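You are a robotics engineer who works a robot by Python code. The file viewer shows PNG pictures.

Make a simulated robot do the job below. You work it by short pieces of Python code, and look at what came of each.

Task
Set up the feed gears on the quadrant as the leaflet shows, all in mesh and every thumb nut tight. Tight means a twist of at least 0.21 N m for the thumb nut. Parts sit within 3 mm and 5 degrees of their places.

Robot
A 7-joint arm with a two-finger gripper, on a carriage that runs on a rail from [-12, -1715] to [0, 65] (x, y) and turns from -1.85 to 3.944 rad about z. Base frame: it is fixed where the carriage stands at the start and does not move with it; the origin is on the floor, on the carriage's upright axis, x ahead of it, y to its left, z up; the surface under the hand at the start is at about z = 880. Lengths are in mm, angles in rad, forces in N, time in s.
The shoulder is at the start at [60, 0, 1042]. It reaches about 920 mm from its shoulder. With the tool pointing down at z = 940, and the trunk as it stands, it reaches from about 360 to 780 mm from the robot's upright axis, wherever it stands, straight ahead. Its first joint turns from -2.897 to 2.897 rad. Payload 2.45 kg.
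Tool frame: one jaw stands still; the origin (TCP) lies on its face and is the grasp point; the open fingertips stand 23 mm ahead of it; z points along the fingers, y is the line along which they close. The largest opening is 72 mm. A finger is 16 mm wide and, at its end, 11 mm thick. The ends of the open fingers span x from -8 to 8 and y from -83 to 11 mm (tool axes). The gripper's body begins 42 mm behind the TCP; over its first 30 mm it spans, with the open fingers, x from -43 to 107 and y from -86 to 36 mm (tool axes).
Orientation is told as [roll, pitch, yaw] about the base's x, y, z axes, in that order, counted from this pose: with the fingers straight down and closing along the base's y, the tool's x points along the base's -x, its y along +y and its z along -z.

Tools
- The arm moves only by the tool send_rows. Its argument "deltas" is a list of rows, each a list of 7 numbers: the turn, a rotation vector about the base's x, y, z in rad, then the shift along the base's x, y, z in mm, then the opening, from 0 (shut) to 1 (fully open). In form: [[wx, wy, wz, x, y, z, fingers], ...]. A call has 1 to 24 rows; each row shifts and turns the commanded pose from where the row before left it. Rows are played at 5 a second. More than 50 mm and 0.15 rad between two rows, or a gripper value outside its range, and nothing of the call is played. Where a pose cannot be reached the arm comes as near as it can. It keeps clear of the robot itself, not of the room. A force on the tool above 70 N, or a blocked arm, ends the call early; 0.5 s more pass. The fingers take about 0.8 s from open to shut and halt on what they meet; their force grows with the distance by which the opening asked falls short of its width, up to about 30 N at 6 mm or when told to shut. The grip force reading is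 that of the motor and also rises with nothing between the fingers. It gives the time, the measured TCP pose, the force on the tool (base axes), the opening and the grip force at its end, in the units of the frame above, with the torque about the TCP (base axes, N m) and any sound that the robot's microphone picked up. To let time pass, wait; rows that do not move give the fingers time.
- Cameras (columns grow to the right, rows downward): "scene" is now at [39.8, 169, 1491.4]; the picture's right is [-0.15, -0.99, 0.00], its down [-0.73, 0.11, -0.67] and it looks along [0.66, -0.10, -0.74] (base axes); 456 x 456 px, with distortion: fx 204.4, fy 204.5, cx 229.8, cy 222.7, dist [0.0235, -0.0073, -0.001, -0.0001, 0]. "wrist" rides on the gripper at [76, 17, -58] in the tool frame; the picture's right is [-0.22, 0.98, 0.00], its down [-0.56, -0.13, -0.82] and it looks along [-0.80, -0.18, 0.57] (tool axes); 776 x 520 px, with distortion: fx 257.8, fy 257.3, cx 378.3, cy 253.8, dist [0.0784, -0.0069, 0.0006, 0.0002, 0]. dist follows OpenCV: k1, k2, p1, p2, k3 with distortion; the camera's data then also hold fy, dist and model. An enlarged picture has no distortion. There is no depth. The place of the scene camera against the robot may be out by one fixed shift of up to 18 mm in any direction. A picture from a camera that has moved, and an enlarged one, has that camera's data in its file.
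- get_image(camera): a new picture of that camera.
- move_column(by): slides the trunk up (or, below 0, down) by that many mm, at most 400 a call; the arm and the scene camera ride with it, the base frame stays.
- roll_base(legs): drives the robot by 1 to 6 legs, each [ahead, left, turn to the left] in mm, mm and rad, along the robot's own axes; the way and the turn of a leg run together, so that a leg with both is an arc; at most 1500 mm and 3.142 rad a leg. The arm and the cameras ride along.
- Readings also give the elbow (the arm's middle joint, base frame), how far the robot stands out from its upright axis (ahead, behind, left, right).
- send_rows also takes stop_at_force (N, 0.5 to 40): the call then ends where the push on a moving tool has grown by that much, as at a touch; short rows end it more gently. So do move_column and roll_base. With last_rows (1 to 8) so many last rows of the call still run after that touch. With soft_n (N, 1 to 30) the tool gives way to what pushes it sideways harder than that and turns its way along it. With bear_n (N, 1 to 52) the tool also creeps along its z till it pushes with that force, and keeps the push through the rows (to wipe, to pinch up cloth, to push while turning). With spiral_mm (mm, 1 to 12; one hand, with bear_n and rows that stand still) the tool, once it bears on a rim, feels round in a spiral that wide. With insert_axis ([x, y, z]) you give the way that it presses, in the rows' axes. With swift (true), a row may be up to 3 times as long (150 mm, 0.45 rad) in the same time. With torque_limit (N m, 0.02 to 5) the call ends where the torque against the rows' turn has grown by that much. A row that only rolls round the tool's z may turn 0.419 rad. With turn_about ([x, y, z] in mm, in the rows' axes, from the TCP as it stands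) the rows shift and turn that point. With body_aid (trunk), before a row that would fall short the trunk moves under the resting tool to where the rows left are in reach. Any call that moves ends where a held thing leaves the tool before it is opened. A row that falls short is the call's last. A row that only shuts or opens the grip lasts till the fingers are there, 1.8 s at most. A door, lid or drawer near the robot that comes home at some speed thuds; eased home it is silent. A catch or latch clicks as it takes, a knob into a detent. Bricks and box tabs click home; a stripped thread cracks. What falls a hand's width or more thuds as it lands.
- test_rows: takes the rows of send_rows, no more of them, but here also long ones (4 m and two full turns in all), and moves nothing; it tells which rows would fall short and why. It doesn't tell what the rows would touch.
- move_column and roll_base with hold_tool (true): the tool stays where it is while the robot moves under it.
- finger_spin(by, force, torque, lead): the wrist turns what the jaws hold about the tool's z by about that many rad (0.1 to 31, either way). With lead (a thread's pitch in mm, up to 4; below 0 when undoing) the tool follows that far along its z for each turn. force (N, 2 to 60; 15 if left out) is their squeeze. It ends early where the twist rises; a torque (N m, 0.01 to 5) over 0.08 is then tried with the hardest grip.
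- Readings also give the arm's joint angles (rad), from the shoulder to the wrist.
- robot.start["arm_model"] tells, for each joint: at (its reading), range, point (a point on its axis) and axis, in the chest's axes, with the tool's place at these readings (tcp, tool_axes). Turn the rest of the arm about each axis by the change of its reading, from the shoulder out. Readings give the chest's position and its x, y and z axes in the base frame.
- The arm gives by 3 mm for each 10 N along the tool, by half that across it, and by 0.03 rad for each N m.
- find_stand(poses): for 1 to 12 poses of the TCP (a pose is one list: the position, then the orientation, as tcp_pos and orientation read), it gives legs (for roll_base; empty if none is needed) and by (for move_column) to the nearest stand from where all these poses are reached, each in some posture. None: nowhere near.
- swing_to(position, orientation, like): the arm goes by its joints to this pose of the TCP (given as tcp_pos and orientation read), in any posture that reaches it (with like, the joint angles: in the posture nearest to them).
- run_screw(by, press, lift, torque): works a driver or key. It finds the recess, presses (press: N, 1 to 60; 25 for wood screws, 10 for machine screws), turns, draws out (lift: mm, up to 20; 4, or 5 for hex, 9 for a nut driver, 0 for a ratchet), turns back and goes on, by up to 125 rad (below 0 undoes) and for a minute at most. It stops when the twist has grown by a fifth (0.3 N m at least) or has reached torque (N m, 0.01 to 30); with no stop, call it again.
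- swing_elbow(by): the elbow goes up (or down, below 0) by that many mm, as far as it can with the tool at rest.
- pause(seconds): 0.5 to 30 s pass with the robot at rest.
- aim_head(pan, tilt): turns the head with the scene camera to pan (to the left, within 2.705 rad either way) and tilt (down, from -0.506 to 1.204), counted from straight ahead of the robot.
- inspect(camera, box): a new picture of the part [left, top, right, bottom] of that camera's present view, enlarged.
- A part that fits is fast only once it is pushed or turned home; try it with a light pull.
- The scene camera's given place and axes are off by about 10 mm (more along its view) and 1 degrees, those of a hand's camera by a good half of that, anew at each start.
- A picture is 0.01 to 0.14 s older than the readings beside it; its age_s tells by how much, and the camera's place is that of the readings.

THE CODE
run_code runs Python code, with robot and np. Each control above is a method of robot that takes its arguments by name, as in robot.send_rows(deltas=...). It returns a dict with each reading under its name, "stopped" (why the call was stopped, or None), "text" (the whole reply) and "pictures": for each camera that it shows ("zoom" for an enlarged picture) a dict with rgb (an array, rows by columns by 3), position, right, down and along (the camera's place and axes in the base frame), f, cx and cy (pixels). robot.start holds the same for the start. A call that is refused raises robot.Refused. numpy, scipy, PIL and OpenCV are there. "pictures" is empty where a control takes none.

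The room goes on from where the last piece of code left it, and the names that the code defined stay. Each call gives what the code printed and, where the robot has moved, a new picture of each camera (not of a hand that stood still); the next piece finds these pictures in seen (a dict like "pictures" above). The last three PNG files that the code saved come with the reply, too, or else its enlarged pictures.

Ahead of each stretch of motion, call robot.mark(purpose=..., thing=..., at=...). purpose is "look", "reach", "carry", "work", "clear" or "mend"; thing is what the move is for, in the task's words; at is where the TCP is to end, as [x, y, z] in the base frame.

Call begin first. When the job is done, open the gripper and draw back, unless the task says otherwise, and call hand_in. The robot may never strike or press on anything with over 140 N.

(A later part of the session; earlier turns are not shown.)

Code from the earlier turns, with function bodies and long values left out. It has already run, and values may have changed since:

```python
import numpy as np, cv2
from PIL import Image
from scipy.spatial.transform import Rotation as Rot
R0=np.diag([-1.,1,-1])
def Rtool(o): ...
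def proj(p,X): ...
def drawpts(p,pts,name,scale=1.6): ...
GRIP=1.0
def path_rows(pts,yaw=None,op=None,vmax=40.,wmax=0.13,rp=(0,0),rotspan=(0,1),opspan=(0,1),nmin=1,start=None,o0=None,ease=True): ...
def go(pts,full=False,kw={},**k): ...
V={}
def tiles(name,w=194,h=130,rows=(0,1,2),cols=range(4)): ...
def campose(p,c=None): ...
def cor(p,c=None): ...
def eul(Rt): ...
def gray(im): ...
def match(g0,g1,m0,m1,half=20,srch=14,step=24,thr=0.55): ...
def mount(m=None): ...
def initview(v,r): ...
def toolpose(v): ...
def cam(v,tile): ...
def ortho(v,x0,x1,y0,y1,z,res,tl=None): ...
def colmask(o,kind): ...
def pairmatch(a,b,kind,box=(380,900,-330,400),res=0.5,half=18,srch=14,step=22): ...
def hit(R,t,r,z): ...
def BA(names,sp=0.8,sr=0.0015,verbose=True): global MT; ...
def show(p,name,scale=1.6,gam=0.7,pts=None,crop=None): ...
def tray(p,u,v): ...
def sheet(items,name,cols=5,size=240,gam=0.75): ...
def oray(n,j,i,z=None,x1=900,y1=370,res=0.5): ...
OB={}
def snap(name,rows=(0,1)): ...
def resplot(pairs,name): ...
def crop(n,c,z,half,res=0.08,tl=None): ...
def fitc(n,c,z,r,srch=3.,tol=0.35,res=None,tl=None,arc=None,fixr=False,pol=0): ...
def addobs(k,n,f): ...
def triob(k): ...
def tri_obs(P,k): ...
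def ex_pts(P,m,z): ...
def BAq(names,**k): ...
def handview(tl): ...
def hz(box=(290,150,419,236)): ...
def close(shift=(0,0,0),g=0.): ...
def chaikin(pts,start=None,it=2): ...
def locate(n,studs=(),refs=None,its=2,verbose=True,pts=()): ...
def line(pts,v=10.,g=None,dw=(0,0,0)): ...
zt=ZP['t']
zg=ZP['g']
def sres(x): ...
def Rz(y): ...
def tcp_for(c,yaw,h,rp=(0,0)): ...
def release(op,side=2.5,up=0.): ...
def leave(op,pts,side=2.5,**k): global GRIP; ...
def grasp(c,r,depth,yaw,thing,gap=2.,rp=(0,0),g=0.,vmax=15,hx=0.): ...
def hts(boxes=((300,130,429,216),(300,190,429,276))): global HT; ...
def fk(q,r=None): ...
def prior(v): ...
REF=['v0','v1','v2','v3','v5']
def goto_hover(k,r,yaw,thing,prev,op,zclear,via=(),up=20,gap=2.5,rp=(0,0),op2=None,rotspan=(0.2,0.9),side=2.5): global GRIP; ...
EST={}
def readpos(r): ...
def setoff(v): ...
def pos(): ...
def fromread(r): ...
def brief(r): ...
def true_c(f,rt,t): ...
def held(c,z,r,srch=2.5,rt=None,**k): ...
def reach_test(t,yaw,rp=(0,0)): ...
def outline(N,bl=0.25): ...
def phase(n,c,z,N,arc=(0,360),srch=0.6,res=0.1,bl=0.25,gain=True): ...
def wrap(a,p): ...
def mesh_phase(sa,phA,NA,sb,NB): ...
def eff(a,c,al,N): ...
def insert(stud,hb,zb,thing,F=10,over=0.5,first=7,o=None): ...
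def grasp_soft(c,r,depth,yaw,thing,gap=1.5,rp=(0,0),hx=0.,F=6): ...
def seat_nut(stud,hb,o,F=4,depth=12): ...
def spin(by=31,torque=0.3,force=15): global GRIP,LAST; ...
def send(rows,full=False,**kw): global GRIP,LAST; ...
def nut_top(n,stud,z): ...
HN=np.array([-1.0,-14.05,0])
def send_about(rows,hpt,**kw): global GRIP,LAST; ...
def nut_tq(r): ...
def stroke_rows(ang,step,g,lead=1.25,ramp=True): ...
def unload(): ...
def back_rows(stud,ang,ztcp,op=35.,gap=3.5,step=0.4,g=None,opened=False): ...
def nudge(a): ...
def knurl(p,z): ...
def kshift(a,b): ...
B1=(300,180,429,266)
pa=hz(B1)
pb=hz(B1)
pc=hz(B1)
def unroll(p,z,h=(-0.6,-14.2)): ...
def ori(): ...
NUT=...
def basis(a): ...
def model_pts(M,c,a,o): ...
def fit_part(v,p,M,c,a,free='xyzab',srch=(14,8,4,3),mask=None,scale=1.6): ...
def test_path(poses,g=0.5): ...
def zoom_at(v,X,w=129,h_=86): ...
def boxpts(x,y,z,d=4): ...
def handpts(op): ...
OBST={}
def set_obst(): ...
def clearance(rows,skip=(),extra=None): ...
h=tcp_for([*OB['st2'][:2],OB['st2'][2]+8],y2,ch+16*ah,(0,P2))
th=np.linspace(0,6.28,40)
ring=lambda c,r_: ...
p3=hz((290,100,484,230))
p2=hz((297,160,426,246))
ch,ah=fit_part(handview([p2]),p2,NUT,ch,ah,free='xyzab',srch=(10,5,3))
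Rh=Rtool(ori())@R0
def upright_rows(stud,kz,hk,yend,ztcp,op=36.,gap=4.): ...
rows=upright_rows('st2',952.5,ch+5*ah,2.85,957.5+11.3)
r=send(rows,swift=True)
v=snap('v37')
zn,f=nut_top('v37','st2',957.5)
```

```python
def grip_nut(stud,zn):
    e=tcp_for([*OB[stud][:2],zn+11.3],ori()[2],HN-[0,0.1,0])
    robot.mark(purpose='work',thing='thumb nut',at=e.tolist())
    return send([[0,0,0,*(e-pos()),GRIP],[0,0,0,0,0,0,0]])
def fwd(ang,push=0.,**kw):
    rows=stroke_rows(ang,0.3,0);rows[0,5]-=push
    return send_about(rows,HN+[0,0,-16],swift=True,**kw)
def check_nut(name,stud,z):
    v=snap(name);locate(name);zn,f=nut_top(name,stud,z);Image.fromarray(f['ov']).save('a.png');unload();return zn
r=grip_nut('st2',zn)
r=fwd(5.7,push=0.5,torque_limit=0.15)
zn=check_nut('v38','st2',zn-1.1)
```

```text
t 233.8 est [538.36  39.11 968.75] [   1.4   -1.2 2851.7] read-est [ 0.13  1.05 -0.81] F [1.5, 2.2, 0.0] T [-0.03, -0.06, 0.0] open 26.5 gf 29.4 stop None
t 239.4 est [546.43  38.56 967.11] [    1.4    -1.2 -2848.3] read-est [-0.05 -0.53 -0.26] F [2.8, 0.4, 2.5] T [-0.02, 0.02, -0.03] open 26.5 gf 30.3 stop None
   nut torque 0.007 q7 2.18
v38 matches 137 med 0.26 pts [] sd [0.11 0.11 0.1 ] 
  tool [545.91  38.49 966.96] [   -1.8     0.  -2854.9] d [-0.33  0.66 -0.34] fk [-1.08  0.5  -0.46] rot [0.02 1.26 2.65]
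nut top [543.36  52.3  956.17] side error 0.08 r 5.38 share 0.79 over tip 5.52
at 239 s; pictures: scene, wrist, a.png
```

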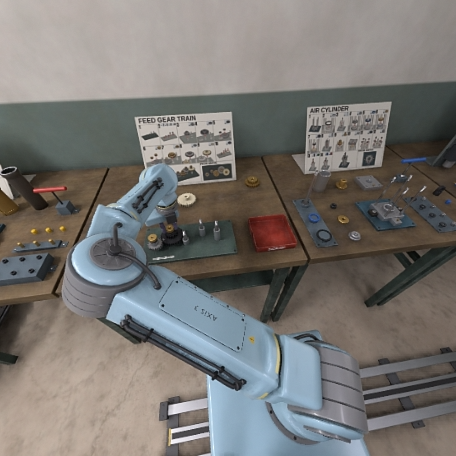

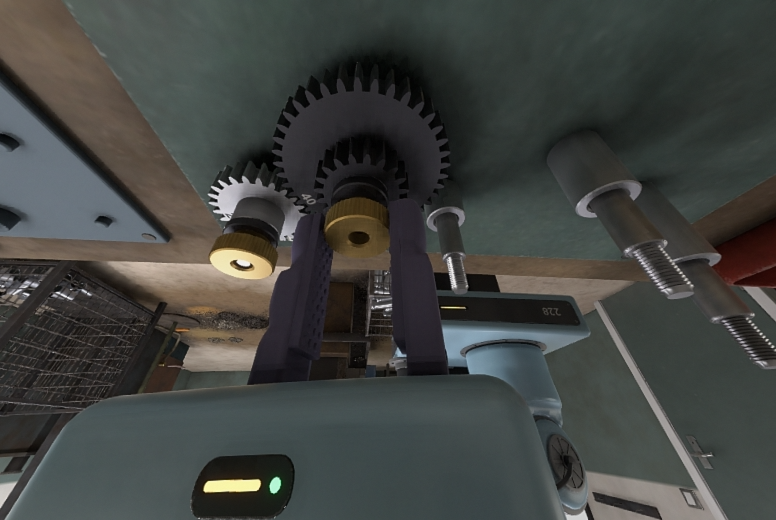

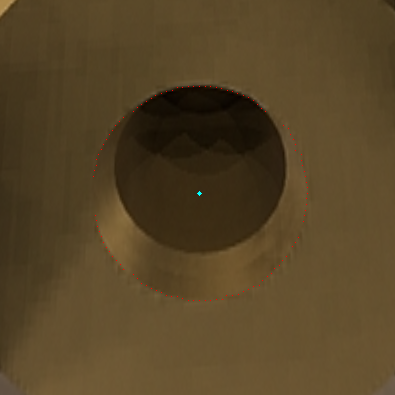

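```python
def cycle(stud,back,ang,**kw):
    robot.mark(purpose='work',thing='thumb nut',at=tcp_for([*OB[stud][:2],pos()[2]-1],ori()[2]+back-ang,HN).tolist())
    rows=back_rows(stud,back,ZN[0]+11.3,g=0)
    r=send(rows,swift=True);assert not r['stopped'] and 25<r['opening']<29
    r=fwd(ang,**kw);ZN[0]-=ang*1.25/2/np.pi;return r
def finish(stud,ang,steps=3):
    r=send_about(stroke_rows(ang,0.12,0,ramp=False,lead=0.6),HN+[0,0,-16]);pl=hz(B1)
    for i in range(steps):
        r=send_about(stroke_rows(0.19,0.1,0,ramp=False,lead=0),HN+[0,0,-16]);pn=hz(B1);s=kshift(knurl(pl,-11),knurl(pn,-11));print('   knurl shift deg',s);pl=pn
ZN=[zn]
r=cycle('st2',5.5,5.5,torque_limit=0.15);assert not r['stopped']
r=cycle('st2',5.5,5.5,torque_limit=0.15);assert not r['stopped']
r=cycle('st2',5.5,5.4,torque_limit=0.2)
zn=check_nut('v39','st2',ZN[0]);ZN=[zn]
```

```text
t 243.7 est [535.75  40.41 967.47] [   0.     0.  2645.1] read-est [ 0.93 -0.02 -1.43] F [1.8, -0.2, 0.3] T [-0.01, -0.03, 0.02] open 26.5 gf 29.6 stop None
t 248.1 est [546.33  38.53 966.38] [    0.      0.  -2854.9] read-est [ 0.77  0.77 -2.01] F [2.8, 1.7, 1.5] T [0.09, -0.13, -0.03] open 26.5 gf 29.9 stop None
   nut torque 0.012 q7 2.189
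t 252.8 est [535.75  40.41 966.38] [   0.     0.  2645.1] read-est [-1.17  0.93 -1.99] F [2.1, 0.6, 0.8] T [0.01, -0.03, -0.01] open 26.5 gf 29.5 stop None
t 257.2 est [546.33  38.53 965.29] [    0.      0.  -2854.9] read-est [-0.    1.44 -1.92] F [-0.4, 0.6, 3.2] T [-0.05, 0.02, 0.02] open 26.5 gf 30.0 stop None
   nut torque 0.017 q7 2.185
t 261.9 est [535.75  40.41 965.29] [   0.     0.  2645.1] read-est [-1.16  1.15 -3.01] F [1.5, 1.6, -1.3] T [0.03, -0.02, 0.03] open 26.5 gf 29.6 stop None
t 266.3 est [547.69  38.9  964.21] [    0.      0.  -2754.9] read-est [-0.85  1.23 -3.35] F [2.2, 0.8, 2.1] T [0.07, 0.07, -0.03] open 26.5 gf 30.5 stop None
   nut torque 0.001 q7 2.11
v39 matches 143 med 0.28 pts [] sd [0.11 0.08 0.1 ] 
  tool [547.21  38.98 961.27] [    1.     -2.2 -2754.8] d [ 0.23 -0.47 -0.13] fk [ 0.45 -0.5  -0.23] rot [ 0.99 -0.35  1.56]
nut top [543.37  52.4  953.1 ] side error 0.02 r 5.37 share 0.78 over tip 2.45
at 266 s; pictures: scene, wrist, a.png
```

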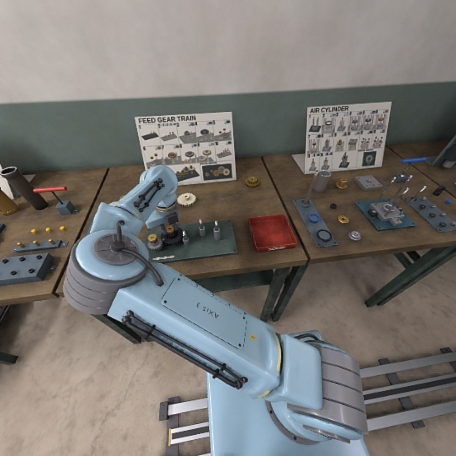

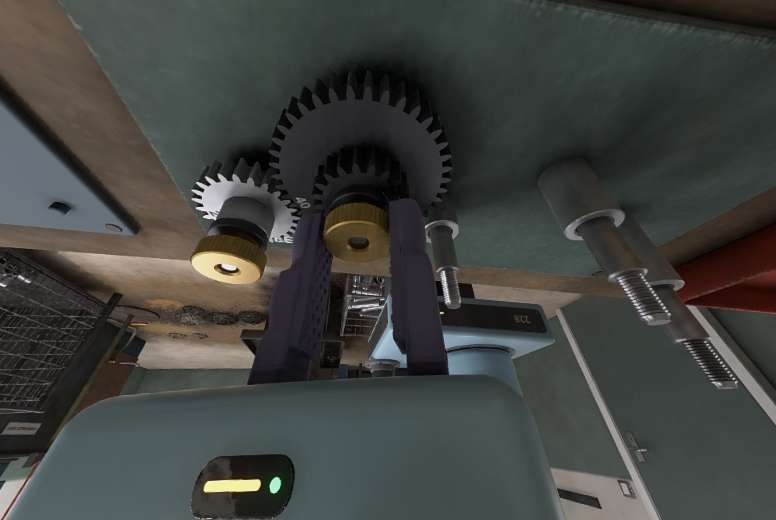

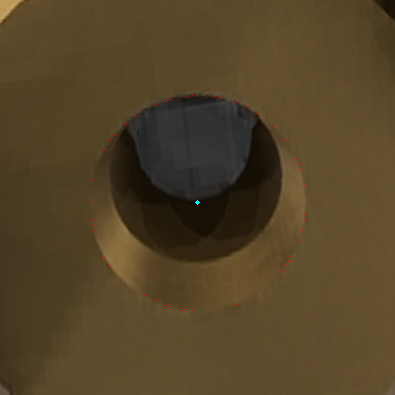

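```python
r=cycle('st2',5.2,1.9)
finish('st2',1.2,steps=3)
zn=check_nut('v40','st2',952.5)
```

```text
t 270.4 est [533.52  42.17 964.4 ] [   0.     0.  2445.2] read-est [ 0.68 -0.94 -0.13] F [0.1, -2.0, 3.1] T [0.02, 0.04, -0.04] open 26.5 gf 30.2 stop None
t 272.4 est [536.87  64.84 964.02] [  0.    0.  545.2] read-est [-0.1  -1.84  0.38] F [-5.4, -1.3, 2.7] T [0.04, -0.01, -0.05] open 26.5 gf 30.0 stop None
   nut torque 0.02 q7 -0.452
t 274.9 est [552.65  62.84 963.91] [   0.     0.  -654.8] read-est [-0.91 -0.55 -0.2 ] F [-5.6, 1.1, 0.5] T [0.0, 0.06, 0.06] open 26.5 gf 29.4 stop None
   nut torque 0.128 q7 0.489
t 275.6 est [554.47  60.88 963.91] [   0.     0.  -844.8] read-est [ 0.4  -0.5  -0.36] F [-1.9, 2.6, 2.0] T [-0.02, 0.1, 0.18] open 26.5 gf 30.3 stop None
   nut torque 0.223 q7 0.637
   knurl shift deg 1.2000000000000002
t 276.2 est [555.89  58.62 963.91] [    0.      0.  -1034.8] read-est [ 0.27 -0.36 -0.43] F [-1.4, 2.1, 3.2] T [0.0, 0.06, 0.2] open 26.5 gf 30.4 stop None
   nut torque 0.234 q7 0.78
   knurl shift deg 0.9
t 277.0 est [556.86  56.13 963.91] [    0.      0.  -1224.8] read-est [ 0.28  0.12 -1.12] F [-0.4, 1.6, 2.4] T [-0.02, 0.01, 0.19] open 26.5 gf 29.6 stop None
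   nut torque 0.212 q7 0.922
   knurl shift deg 0.4
v40 matches 260 med 0.14 pts [] sd [0.09 0.09 0.07] 
  tool [557.27  55.54 962.9 ] [   -2.6     0.1 -1219. ] d [ 0.34 -0.91 -0.25] fk [ 0.1  -1.85 -0.83] rot [-1.69 -1.06  1.1 ]
nut top [543.29  52.38 952.29] side error 0.07 r 5.38 share 0.89 over tip 1.64
at 277 s; pictures: scene, wrist, a.png
```

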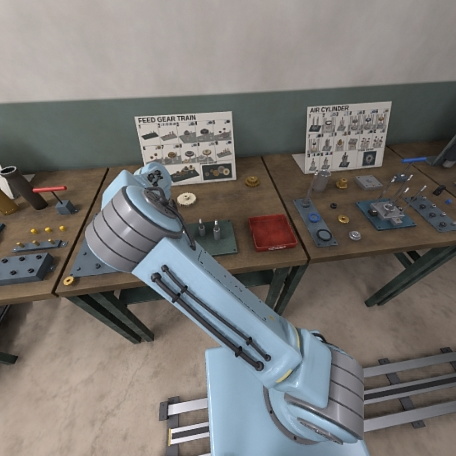

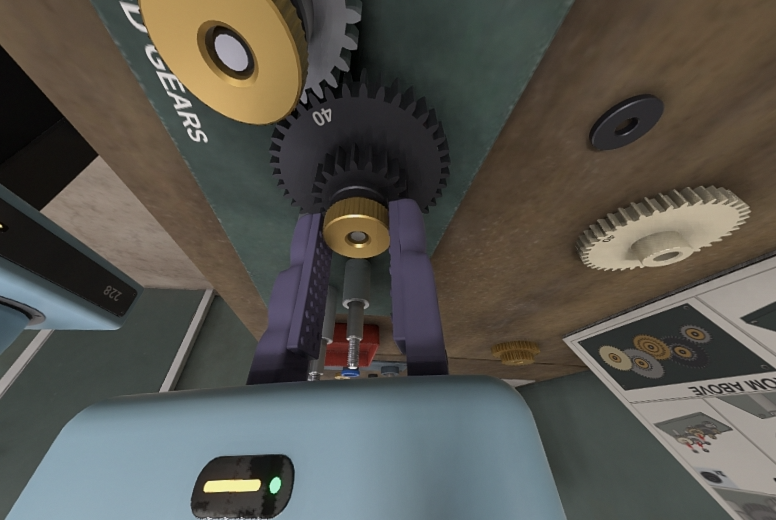

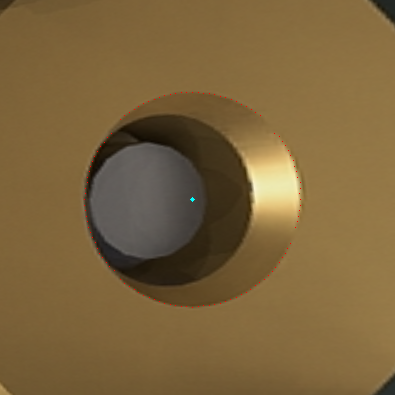

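```python
def rim_profile(p,c,r,a0=100,a1=260,w=0.25):
    hv=handview([p]);th=np.radians(np.arange(a0,a1,0.25));dr=np.arange(-w,w+.001,0.005)
    X=np.stack([c[0]+(r+dr[:,None])*np.cos(th),c[1]+(r+dr[:,None])*np.sin(th),np.full((len(dr),len(th)),c[2])],-1)
    uv=proj(cam(hv,p),X.reshape(-1,3)).reshape(len(dr),len(th),2).astype(np.float32)
    g=cv2.remap(cv2.GaussianBlur(p['rgb'].astype(np.float32).mean(2),(0,0),0.8),uv[...,0],uv[...,1],cv2.INTER_CUBIC)
    d=abs(np.gradient(cv2.GaussianBlur(g,(0,0),3),axis=0))**4;e=(d*dr[:,None]).sum(0)/d.sum(0)
    e=np.clip(e-cv2.GaussianBlur(e[None],(0,0),40)[0],-.08,.08);return th,e
def spec(th,e,ns):
    z=np.array([(e*np.exp(-1j*n*th)).mean()*2 for n in ns]);return z
pp=hz((295,185,424,271));HT=[pp];f=held((-1,-14),-10.6,13.39,rt=13.39);f2=held(f['h'],f['h'][2],5.37,srch=.5)
ns=np.arange(10,70)
for rr,cc,ar in((f['r']*13.39/f['r'],f['h'],(0,360)),(13.39,f['h'],(120,240)),(5.37,f2['c'],(0,360))):
    th,e=rim_profile(pp,cc,rr,*ar);z=spec(th,e,ns);k=np.argsort(-abs(z))[:4];print(rr,ar,ns[k],abs(z[k]).round(4).tolist())
k=knurl(pp,f['h'][2]);print([(n,round(abs((k*np.exp(1j*n*np.radians(np.arange(len(k))*0.1))).mean()),2)) for n in range(44,52)])
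show(pp,'a.png',gam=0.9)
```

```text
held [ -1.84 -14.16 -10.6 ] 13.381 0.79 -> [ -1.78 -14.17 -10.65]
held [ -1.79 -14.18 -10.65] 5.384 0.89 -> [ -1.79 -14.18 -10.65]
13.390000000000002 (0, 360) [36 22 10 27] [0.0147, 0.0075, 0.0072, 0.007]
13.39 (120, 240) [36 35 37 34] [0.0184, 0.0179, 0.0123, 0.0111]
5.37 (0, 360) [18 36 14 11] [0.0081, 0.0076, 0.0073, 0.0072]
[(44, np.float64(2.28)), (45, np.float64(2.06)), (46, np.float64(1.6)), (47, np.float64(1.14)), (48, np.float64(0.85)), (49, np.float64(0.66)), (50, np.float64(0.44)), (51, np.float64(0.36))]
at 277 s; pictures: a.png
```

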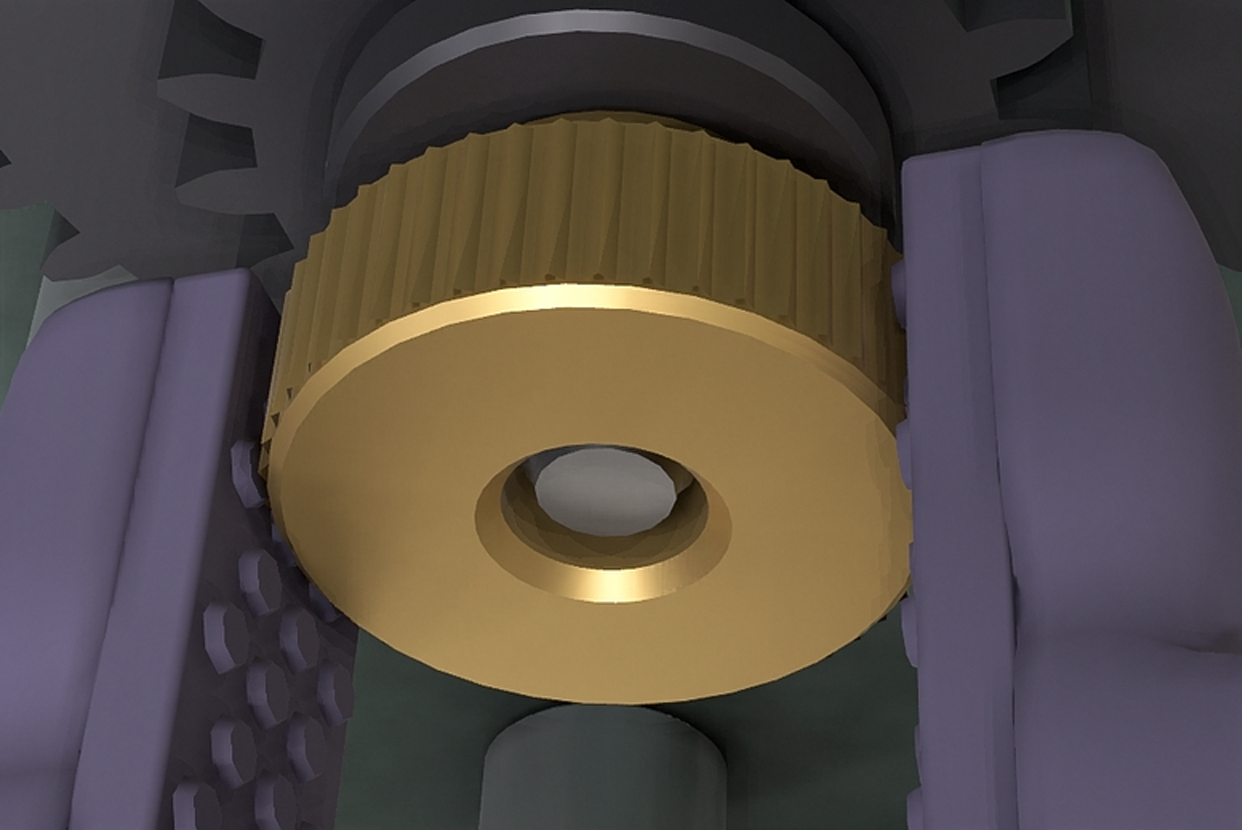

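```python
def nut_sig(p,z0=-11):
    hv=handview([p]);f=fitc(hv,(-1,-14),z0,13.39,srch=2.5);c=true_c(f,13.39,hv['t']);f=fitc(hv,c,c[2],13.39,srch=.4);c=true_c(f,13.39,hv['t'])
    th,e=rim_profile(p,c,13.39,115,245);z36=spec(th,e,[36])[0]
    th=np.radians(np.arange(125,205,0.1));out=[]
    for zz in np.arange(c[2]-8,c[2]-2,0.5):
        X=np.c_[c[0]+14*np.cos(th),c[1]+14*np.sin(th),np.full_like(th,zz)]
        uv=proj(cam(hv,p),X).astype(np.float32);out.append(cv2.remap(p['rgb'][...,0].astype(np.float32),uv[None,:,0],uv[None,:,1],cv2.INTER_LINEAR)[0])
    g=np.mean(out,0);g=abs(np.gradient(cv2.GaussianBlur(g[None],(0,0),2)[0]));g=g/cv2.GaussianBlur(g[None],(0,0),80)[0]-1
    return dict(c=c,z36=z36,g=g,th=th)
sg={k:nut_sig(p) for k,p in(('pa',pa),('pb',pb),('pc',pc),('pp',pp))}
for k,s in sg.items():
    ac=[np.dot(s['g'][:-j],s['g'][j:])/(len(s['g'])-j) for j in range(290,360)]
    print(k,s['c'],'rim phase',round(-np.degrees(np.angle(s['z36']))/36,2),round(abs(s['z36']),4),'ridges',360/((290+np.argmax(ac))/40))
```

```text
pa [ -0.76 -13.94  -9.94] rim phase 4.16 0.0162 ridges 48.484848484848484
pb [ -0.86 -13.88  -9.86] rim phase 4.62 0.0171 ridges 48.484848484848484
pc [ -1.06 -13.89  -9.82] rim phase -4.71 0.0133 ridges 48.484848484848484
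pp [ -1.8  -14.17 -10.63] rim phase -0.24 0.0152 ridges 48.0
at 277 s; pictures: none, as the robot has not moved
```

```python
def slip(s0,s1,cmd):
    a,b=s0['g'],s1['g'];ks=np.arange(-38,38);k=ks[np.argmax([np.dot(a[40:-40],b[40+j:len(b)-40+j]) for j in ks])]*0.1
    rim=-np.degrees(np.angle(s1['z36']/s0['z36']))/36
    cands=[k+7.5*i for i in range(0,4) if k+7.5*i<np.degrees(cmd)+4];best=min(cands,key=lambda x:abs(wrap(x-rim,10)))
    print('   slip deg',round(best,1),'of',round(np.degrees(cmd),1),'(knurl',round(k,1),'rim',round(rim,1),')');return best
B1=(295,185,424,271)
s0=sg['pp'];y0=ori()[2]
r=send_about(stroke_rows(0.4,0.04,0,ramp=False,lead=0),HN+[0,0,-16],torque_limit=0.1)
s1=nut_sig(hz(B1));slip(s0,s1,y0-ori()[2])
```

```text
t 279.8 est [557.78  49.71 962.9 ] [   -2.6     0.1 -1619. ] read-est [ 0.11  1.05 -0.11] F [1.1, -1.2, 0.4] T [0.02, 0.13, 0.16] open 26.5 gf 30.1 stop None
   nut torque 0.145 q7 1.243
   slip deg 20.0 of 22.9 (knurl -2.5 rim -0.2 )
at 280 s; pictures: scene, wrist, 689_zoom.png
```

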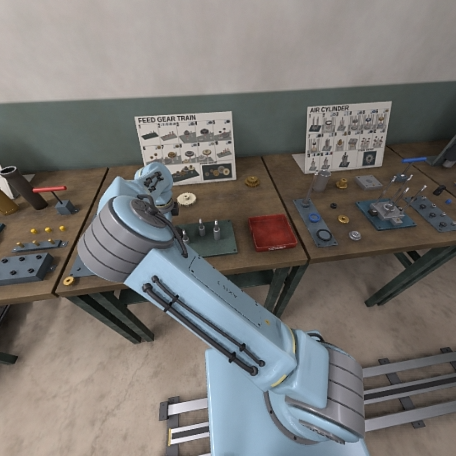

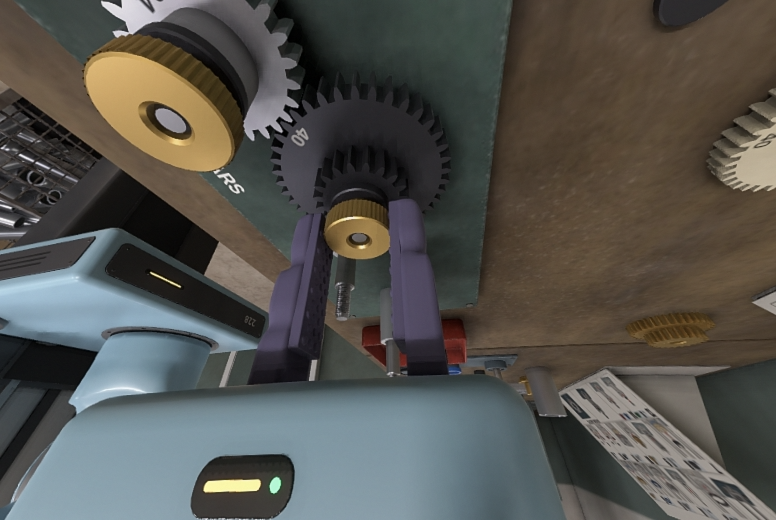

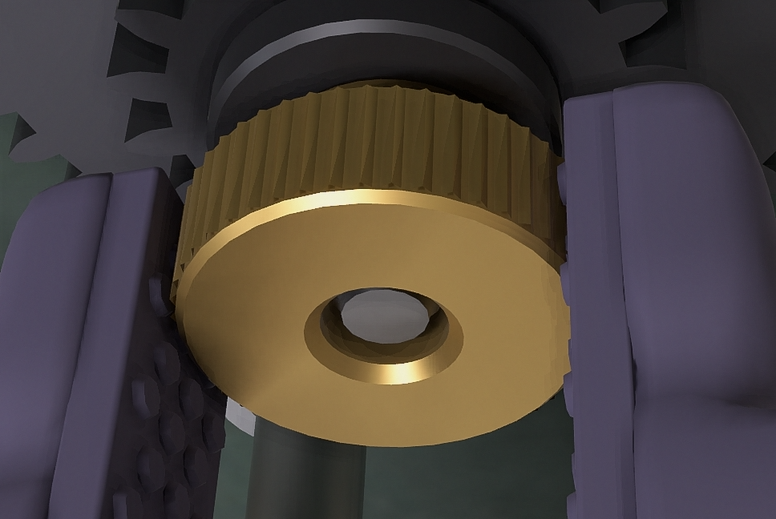

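```python
def lean_rows(stud,ang,lean,step=0.08,back=False):
    """press the fixed jaw toward the stud by lean mm and orbit the stud's axis"""
    R=EST['R']@R0;t=pos();K=np.r_[OB[stud][:2],t[2]];y=R[:,1];rows=[[0,0,0,*(-lean*y),0]];t=t-lean*y
    n=int(np.ceil(ang/step))
    for i in range(n):
        d=Rz(-ang/n);t2=K+d@(t-K);rows.append([0,0,-ang/n,*(t2-t),0]);t=t2
    return np.array(rows)
s0=s1;robot.mark(purpose='work',thing='thumb nut',at=pos().tolist())
r=send(lean_rows('st2',0.42,2.7));print('twist',nut_tq(r),'side force in hand',(EST['R']@R0).T@r['contact_force'])
s1=nut_sig(hz(B1));slip(s0,s1,0.42);print(s1['c'])
```

```text
t 281.4 est [553.03  45.28 962.91] [   -2.6     0.1 -2039. ] read-est [ 2.16 -1.03  0.51] F [6.2, 0.1, 0.0] T [0.0, -0.08, 0.27] open 26.5 gf 30.1 stop None
twist 0.3077465697401773 side force in hand [-2.89  5.49  0.01]
   slip deg 11.0 of 24.1 (knurl 3.5 rim 1.5 )
[ -1.75 -13.97 -10.56]
at 281 s; pictures: scene, wrist, 692_zoom.png
```

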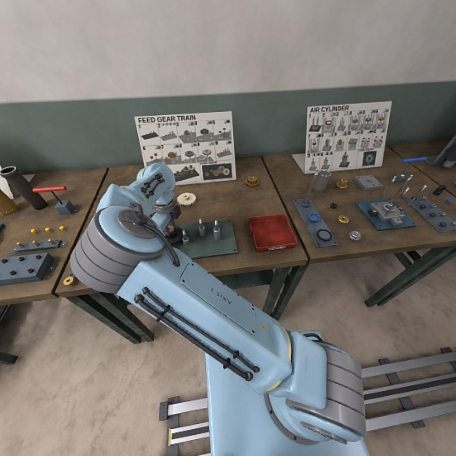

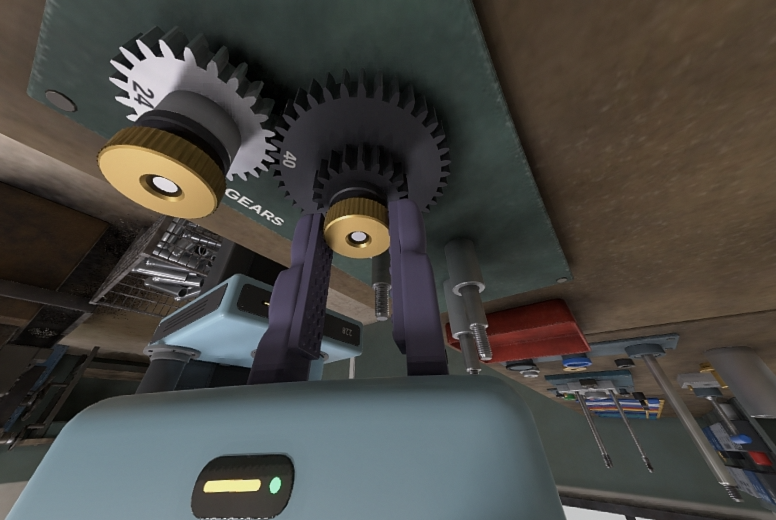

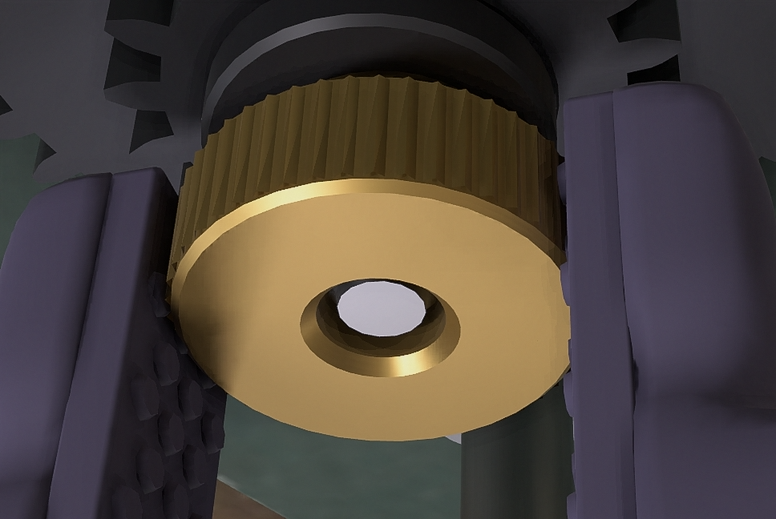

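```python
s0=s1
r=send(lean_rows('st2',0.3,3.0));print('twist',nut_tq(r),'side force in hand',(EST['R']@R0).T@r['contact_force'])
s1=nut_sig(hz(B1));slip(s0,s1,0.3);print(s1['c'])
zn=check_nut('v41','st2',952.3)
```

```text
! fell short? [548.34  44.83 962.91]
t 282.8 est [553.19  41.7  962.77] [    7.3     1.7 -2338.1] read-est [0. 0. 0.] F [10.8, -4.5, 0.6] T [0.02, -0.11, 0.23] open 26.5 gf 30.5 stop None
twist 0.28530615490720496 side force in hand [-4.26 10.9   0.51]
   slip deg 13.2 of 17.2 (knurl -1.8 rim 2.6 )
[ -1.08 -13.97 -10.68]
v41 matches 235 med 0.18 pts [] sd [0.12 0.07 0.11] 
  tool [552.53  41.93 963.06] [    5.5     1.4 -2338.8] d [-0.06 -0.96 -0.25] fk [-0.84 -1.85  0.72] rot [-0.58 -0.53  0.67]
nut top [543.35  52.41 952.31] side error 0.04 r 5.36 share 0.88 over tip 1.66
at 283 s; pictures: scene, wrist, a.png
```

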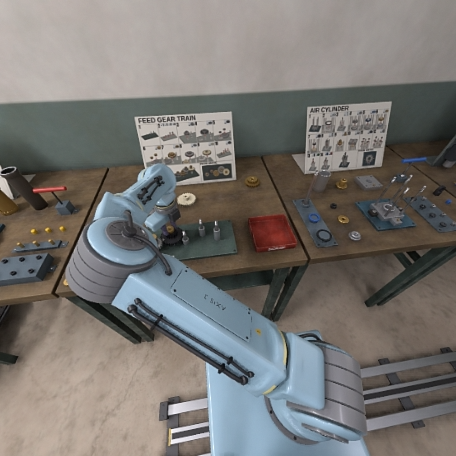

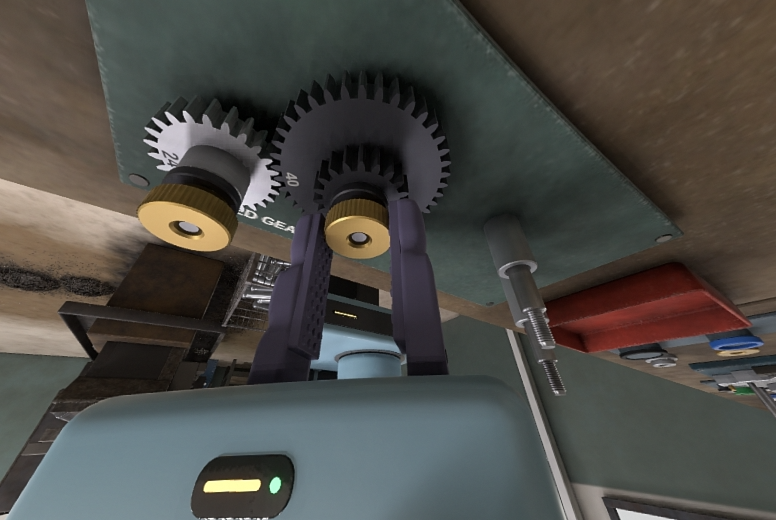

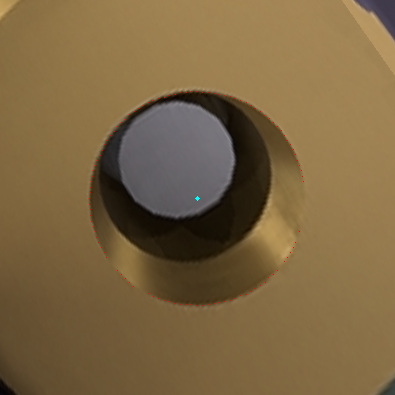

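```python
def over_tip(v,stud,z):
    p=zoom_at(v,np.r_[OB[stud][:2],z]);w=dict(R=v['R'],t=v['t'],tiles=[p])
    f=fitc(w,OB[stud],z,5.375,srch=1.,tol=0.2,res=0.03);g=fitc(w,OB[stud],OB[stud][2],2.98,srch=0.6,tol=0.15,res=0.03,fixr=True)
    d=f['c']-v['t'];s=(g['c'][:2]-v['t'][:2])@d[:2]/(d[:2]@d[:2]);c=v['t']+s*d
    print(stud,'over tip',round(c[2]-OB[stud][2],3),'side',np.linalg.norm((c-g['c'])[:2]).round(3),round(f['share'],2),round(g['share'],2));return [(stud,f['ov']),(stud,g['ov'])]
it=over_tip(V['v41'],'st1',952.4)+over_tip(V['v41'],'st2',952.3)
sheet(it,'a.png',cols=4,size=350)
```

```text
st1 over tip 1.714 side 0.007 0.92 0.79
st2 over tip 1.749 side 0.009 0.86 1.0
at 283 s; pictures: a.png
```

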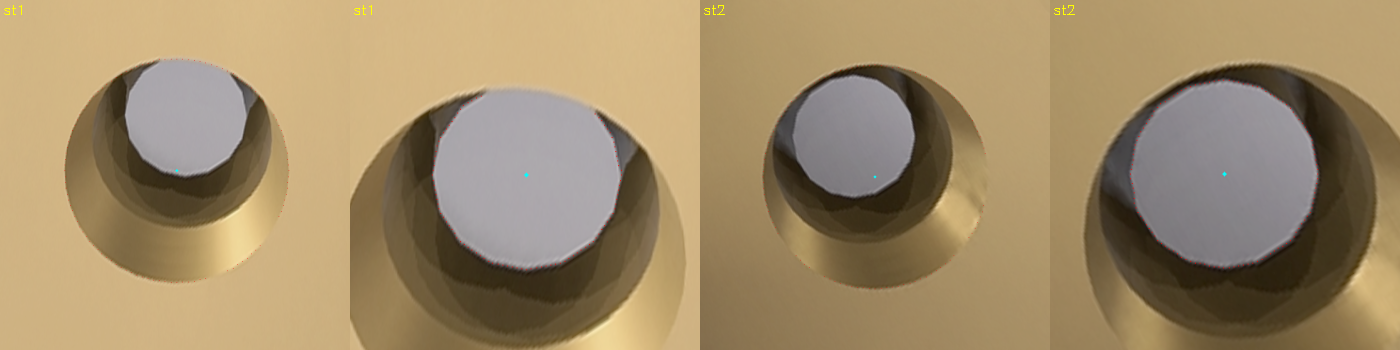

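```python
EST['t']=np.array([548.0,44.4,963.0])
a=phase('v41',OB['st2'],zg+36,20,arc=(-20,110));b=phase('v41',OB['st2'],zg+22,40,arc=(-30,110))
sheet([('pinion',a['ov']),('gear',b['ov'])],'a.png',cols=2,size=600,gam=1)
phP=eff(a,OB['st2'],-118.2,20);print(phP,eff(b,OB['st2'],-118.2,40))
a=phase('v14',OB['brass'],zt+26,24,srch=1.5);print(a['c']);Image.fromarray(a['ov']).save('b.png')
PB=np.radians(-22.5)
def lean_h(p,r,dx,dz):
    """hand-frame place of a part's top centre that lies dx beyond and dz above the fingers' lowest corner"""
    return np.array([-9,-r,-22.3])+Rot.from_euler('y',-p).as_matrix()@[dx,0,dz]
hb=lean_h(PB,25.8,6,12.3);print(hb)
t=tcp_for(OB['brass'],-0.08,hb,(0,PB));print(t,test_path([(pos()+[0,0,60],ori()),(t+[0,0,40],[0,PB,-0.08]),(t,[0,PB,-0.08])]))
```

```text
phase 20 12.9 shift [ 0.3 -0.3] peak 1.84
phase 40 3.6 shift [ 0.15 -0.3 ] peak 1.89
14.06355199059453 3.992419864271165
phase 24 5.25 shift [-0.   0.3] peak 2.04
[ 845.06 -315.07  906.87]
[  1.25 -25.8  -13.23]
[ 840.93 -289.16  918.62] (6, 'every row is in reach')
at 283 s; pictures: scene, wrist, a.png, b.png
```

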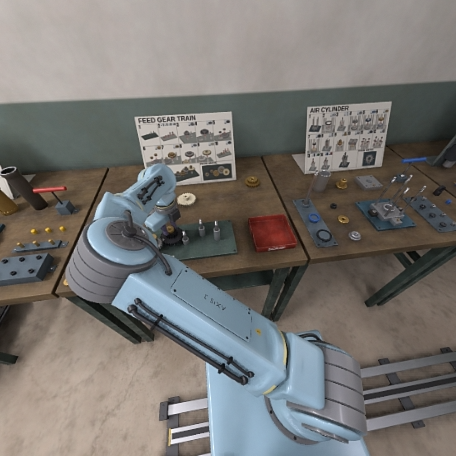

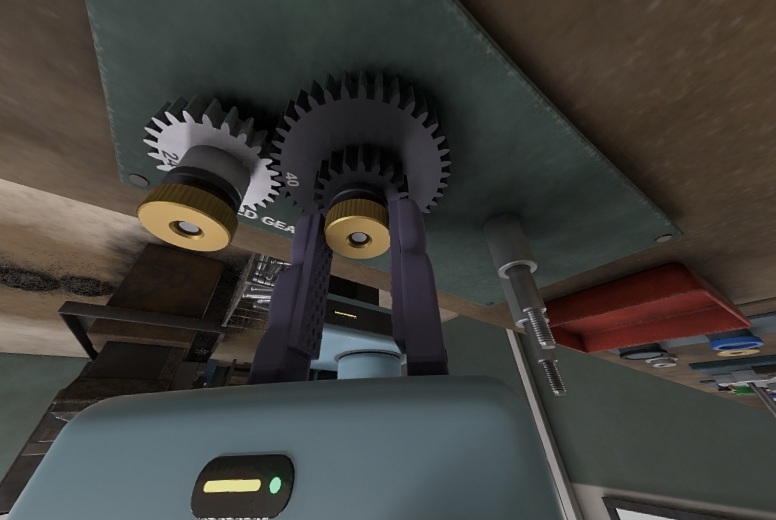

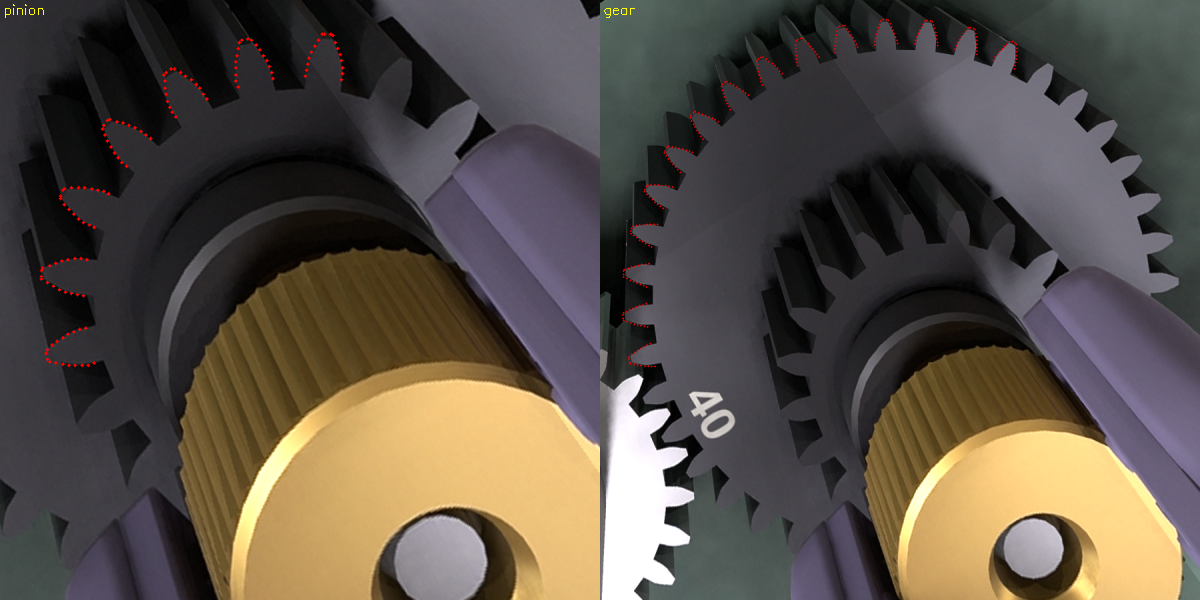

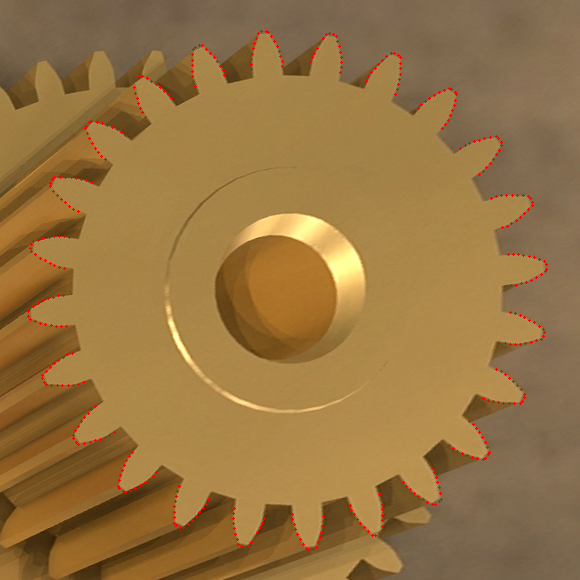

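```python
OB['brass']=a['c'];phP=13.0
b=phase('v14',OB['brass'],zt+12,36,arc=(60,230),srch=0.6);phG=b['ph'];phPin=a['ph']
OBST['n2']=(*OB['st2'][:2],14.2,952.5)
YB=np.radians(-2.25);h=tcp_for(OB['brass']+[0,0,34],YB,hb-[0,3,0],(0,PB))
robot.mark(purpose='clear',thing='thumb nut',at=(pos()+[0,0,30]).tolist())
y=Rtool(ori())[:,1];r=send([[0,0,0,*(y*5.0),0],[0,0,0,0,0,0,36/72],[0,0,0,*(y*3),36/72]]);fromread(r)
p0=pos()
rows=path_rows(chaikin([[p0[0],p0[1],1030],[700,-20,1040],h+[-25,0,35],h]),yaw=YB,rp=(0,PB),op=63,vmax=45,wmax=0.145,rotspan=(0.1,0.9),opspan=(0.3,0.7));clearance(rows);print(len(rows))
robot.mark(purpose='reach',thing='brass gear',at=h.tolist())
r=send(rows);print(r['joint angles'],r['elbow'])
BOX=(380,930,-420,420)
v=snap('v42');ov=locate('v42',refs=REF+['v14'])
f=fitc('v42',OB['brass'],zt+26,7.47,srch=2);print(f['c'],f['r'],f['share'])
a=phase('v42',f['c'],zt+26,24);b=phase('v42',f['c'],zt+12,36,arc=(90,270))
sheet([('pinion',a['ov']),('gear',b['ov'])],'a.png',cols=2,size=600,gam=1)
```

```text
phase 36 5.17 shift [0. 0.] peak 2.01
t 283.8 est [553.75  38.84 963.04] [    5.5     1.4 -2338.8] read-est [ 0.79  0.03 -1.39] F [0.1, -0.3, -0.2] T [-0.06, -0.01, 0.02] open 35.8 gf 0.0 stop None
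[(('fix', 'n2'), 3.2), (('mov', 'n2'), 5.4), (('fix', 'w2'), 9.0), (('mov', 'w2'), 10.3), (('fix', 'st2'), 12.9), (('fix', 'p2'), 13.4), (('mov', 'p2'), 13.6)]
26
t 289.1 est [ 826.55 -286.05  971.43] [   0.  -392.7  -39.3] read-est [-0.15 -0.29  0.71] F [-0.4, -0.1, 0.9] T [-0.03, 0.01, -0.01] open 62.5 gf 0.0 stop None
t 289.9 est [ 839.98 -286.05  952.62] [   0.  -392.7  -39.3] read-est [ 0.06  0.13 -0.47] F [-0.5, -0.1, -0.1] T [-0.03, 0.0, 0.02] open 62.5 gf 0.1 stop None
[-0.051, 1.192, -0.353, 0.63, 0.079, 1.134, -0.449] [448.5, -239.0, 1155.4]
v42 matches 159 med 0.21 pts [] sd [0.11 0.18 0.08] 
  tool [ 841.7  -284.23  952.3 ] [   0.8 -387.4  -38.9] d [ 1.65  0.78 -0.56] fk [ 1.04  1.25 -0.17] rot [2.71 1.9  0.99]
[ 845.14 -315.24  906.87] 7.488336913372077 0.725
phase 24 5.25 shift [-0.3   0.15] peak 1.93
phase 36 5.33 shift [-0.3  0.3] peak 1.77
at 290 s; pictures: scene, wrist, a.png
```

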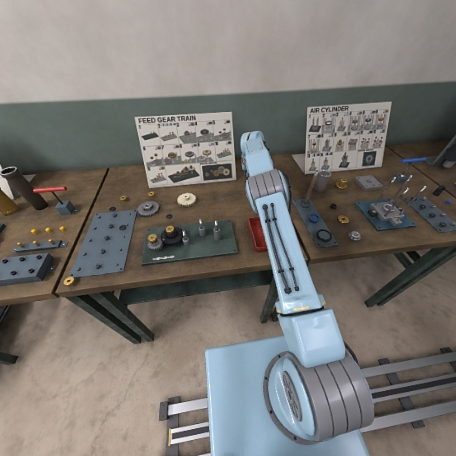

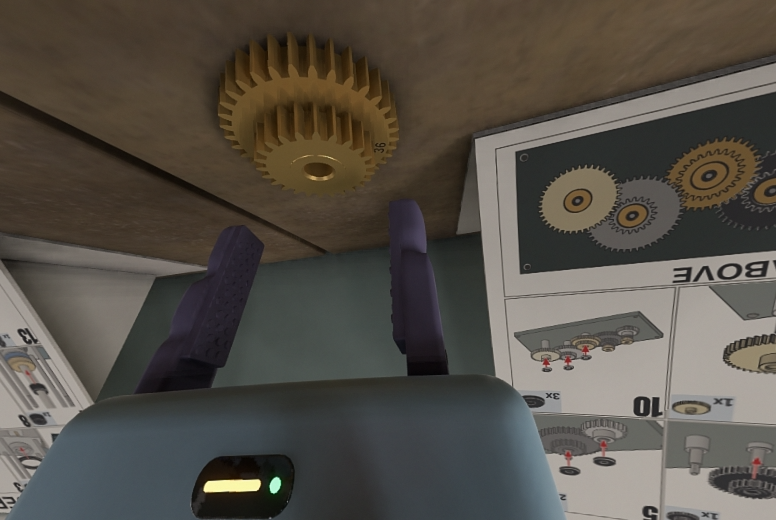

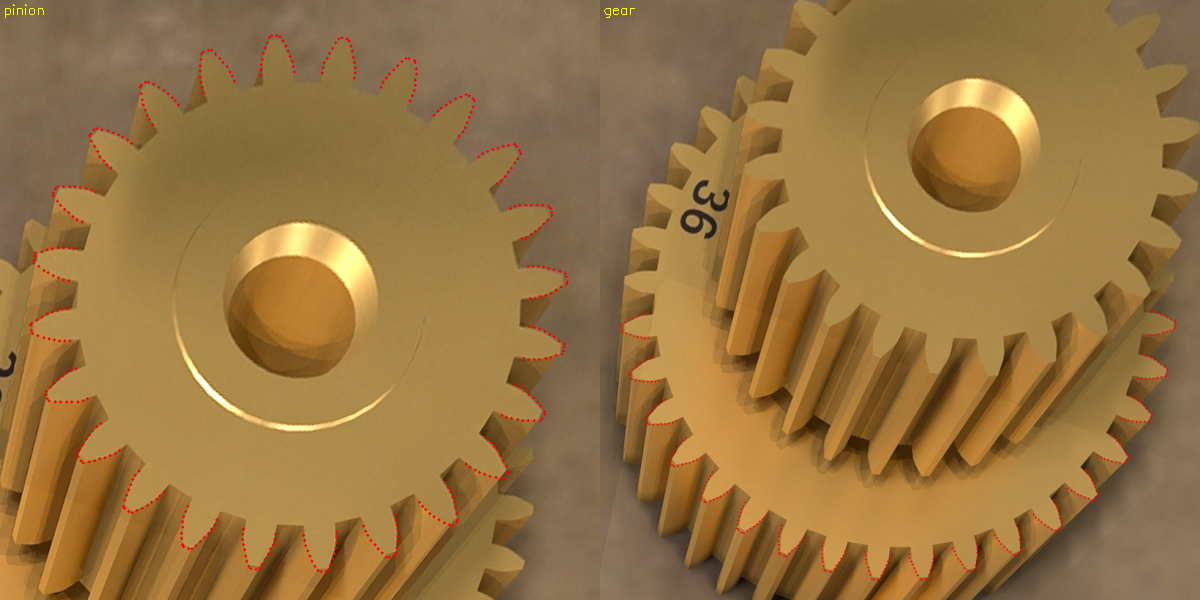

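```python
cB=np.array([844.95,-315.1,zt+26])
e=tcp_for(cB,YB,hb-[0,0.2,0],(0,PB));m=tcp_for(cB,YB,hb-[0,2.3,0],(0,PB))
dw=(Rot.from_euler('xyz',[0,PB,YB])*Rot.from_euler('xyz',ori()).inv()).as_rotvec()
rows=line([[m[0],m[1],pos()[2]-10],m+[0,0,2.5],e],v=10,dw=dw);clearance(rows,skip=('brass',))
robot.mark(purpose='reach',thing='brass gear',at=e.tolist())
r=send(rows,stop_at_force=6);assert not r['stopped']
r=send([[0,0,0,0,0,0,0]])
def leanview(tl,p):
    hv=handview(tl);R=Rot.from_euler('y',p).as_matrix();return dict(R=R@hv['R'],t=R@hv['t'],tiles=tl)
def held_gear(p,h0,Np,Ng,boxes=((235,120,429,250),(235,190,429,320),(270,200,399,286))):
    tl=[hz(b) for b in boxes];lv=leanview(tl,p);R=Rot.from_euler('y',p).as_matrix();c=R@h0
    for i in range(2):
        f=fitc(dict(lv,tiles=tl[-1:]),c,c[2],7.47,srch=3 if i==0 else .6);c=true_c(f,7.47,lv['t']);print('bore',c,round(f['r'],3),round(f['share'],2))
    lv['tiles']=tl[:2]
    a=phase(lv,c,c[2],Np,srch=0.9) if Np else None;b=phase(lv,c,c[2]-14,Ng,arc=(125,235),srch=0.9)
    sheet([('bore',f['ov'])]+([('pinion',a['ov'])] if Np else [])+[('gear',b['ov'])],'a.png',cols=3,size=460,gam=1)
    return R.T@c,a,b,c
hB,a,b,cl=held_gear(PB,hb,24,36);print(hB)
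```

```text
[(('motor', 'leaflet'), 12.5), (('fix', 'bench'), 13.5), (('mov', 'bench'), 13.5), (('body', 'leaflet'), 30.3), (('fix', 'leaflet'), 34.8), (('cam', 'bench'), 35.6), (('wrist', 'leaflet'), 35.9)]
t 291.7 est [ 839.76 -288.88  918.62] [   0.  -392.7  -39.3] read-est [ 1.23 -0.55  0.32] F [-0.3, 0.5, 0.8] T [0.01, 0.01, -0.05] open 62.5 gf 0.0 stop None
t 292.7 est [ 839.76 -288.88  918.62] [   0.  -392.7  -39.3] read-est [ 0.93 -0.34  0.08] F [-0.1, 0.6, 0.2] T [-0.08, -0.03, -0.04] open 51.0 gf 29.7 stop None
   ! mean force: [-0.26, -0.04, -0.18]
bore [  6.25 -26.13 -12.46] 7.299 0.89
bore [  6.25 -26.13 -12.46] 7.47 0.88
phase 24 7.75 shift [-0.6  0.3] peak 1.61
phase 36 7.83 shift [-0.3   0.45] peak 1.57
[  1.   -26.13 -13.91]
at 293 s; pictures: scene, wrist, a.png
```

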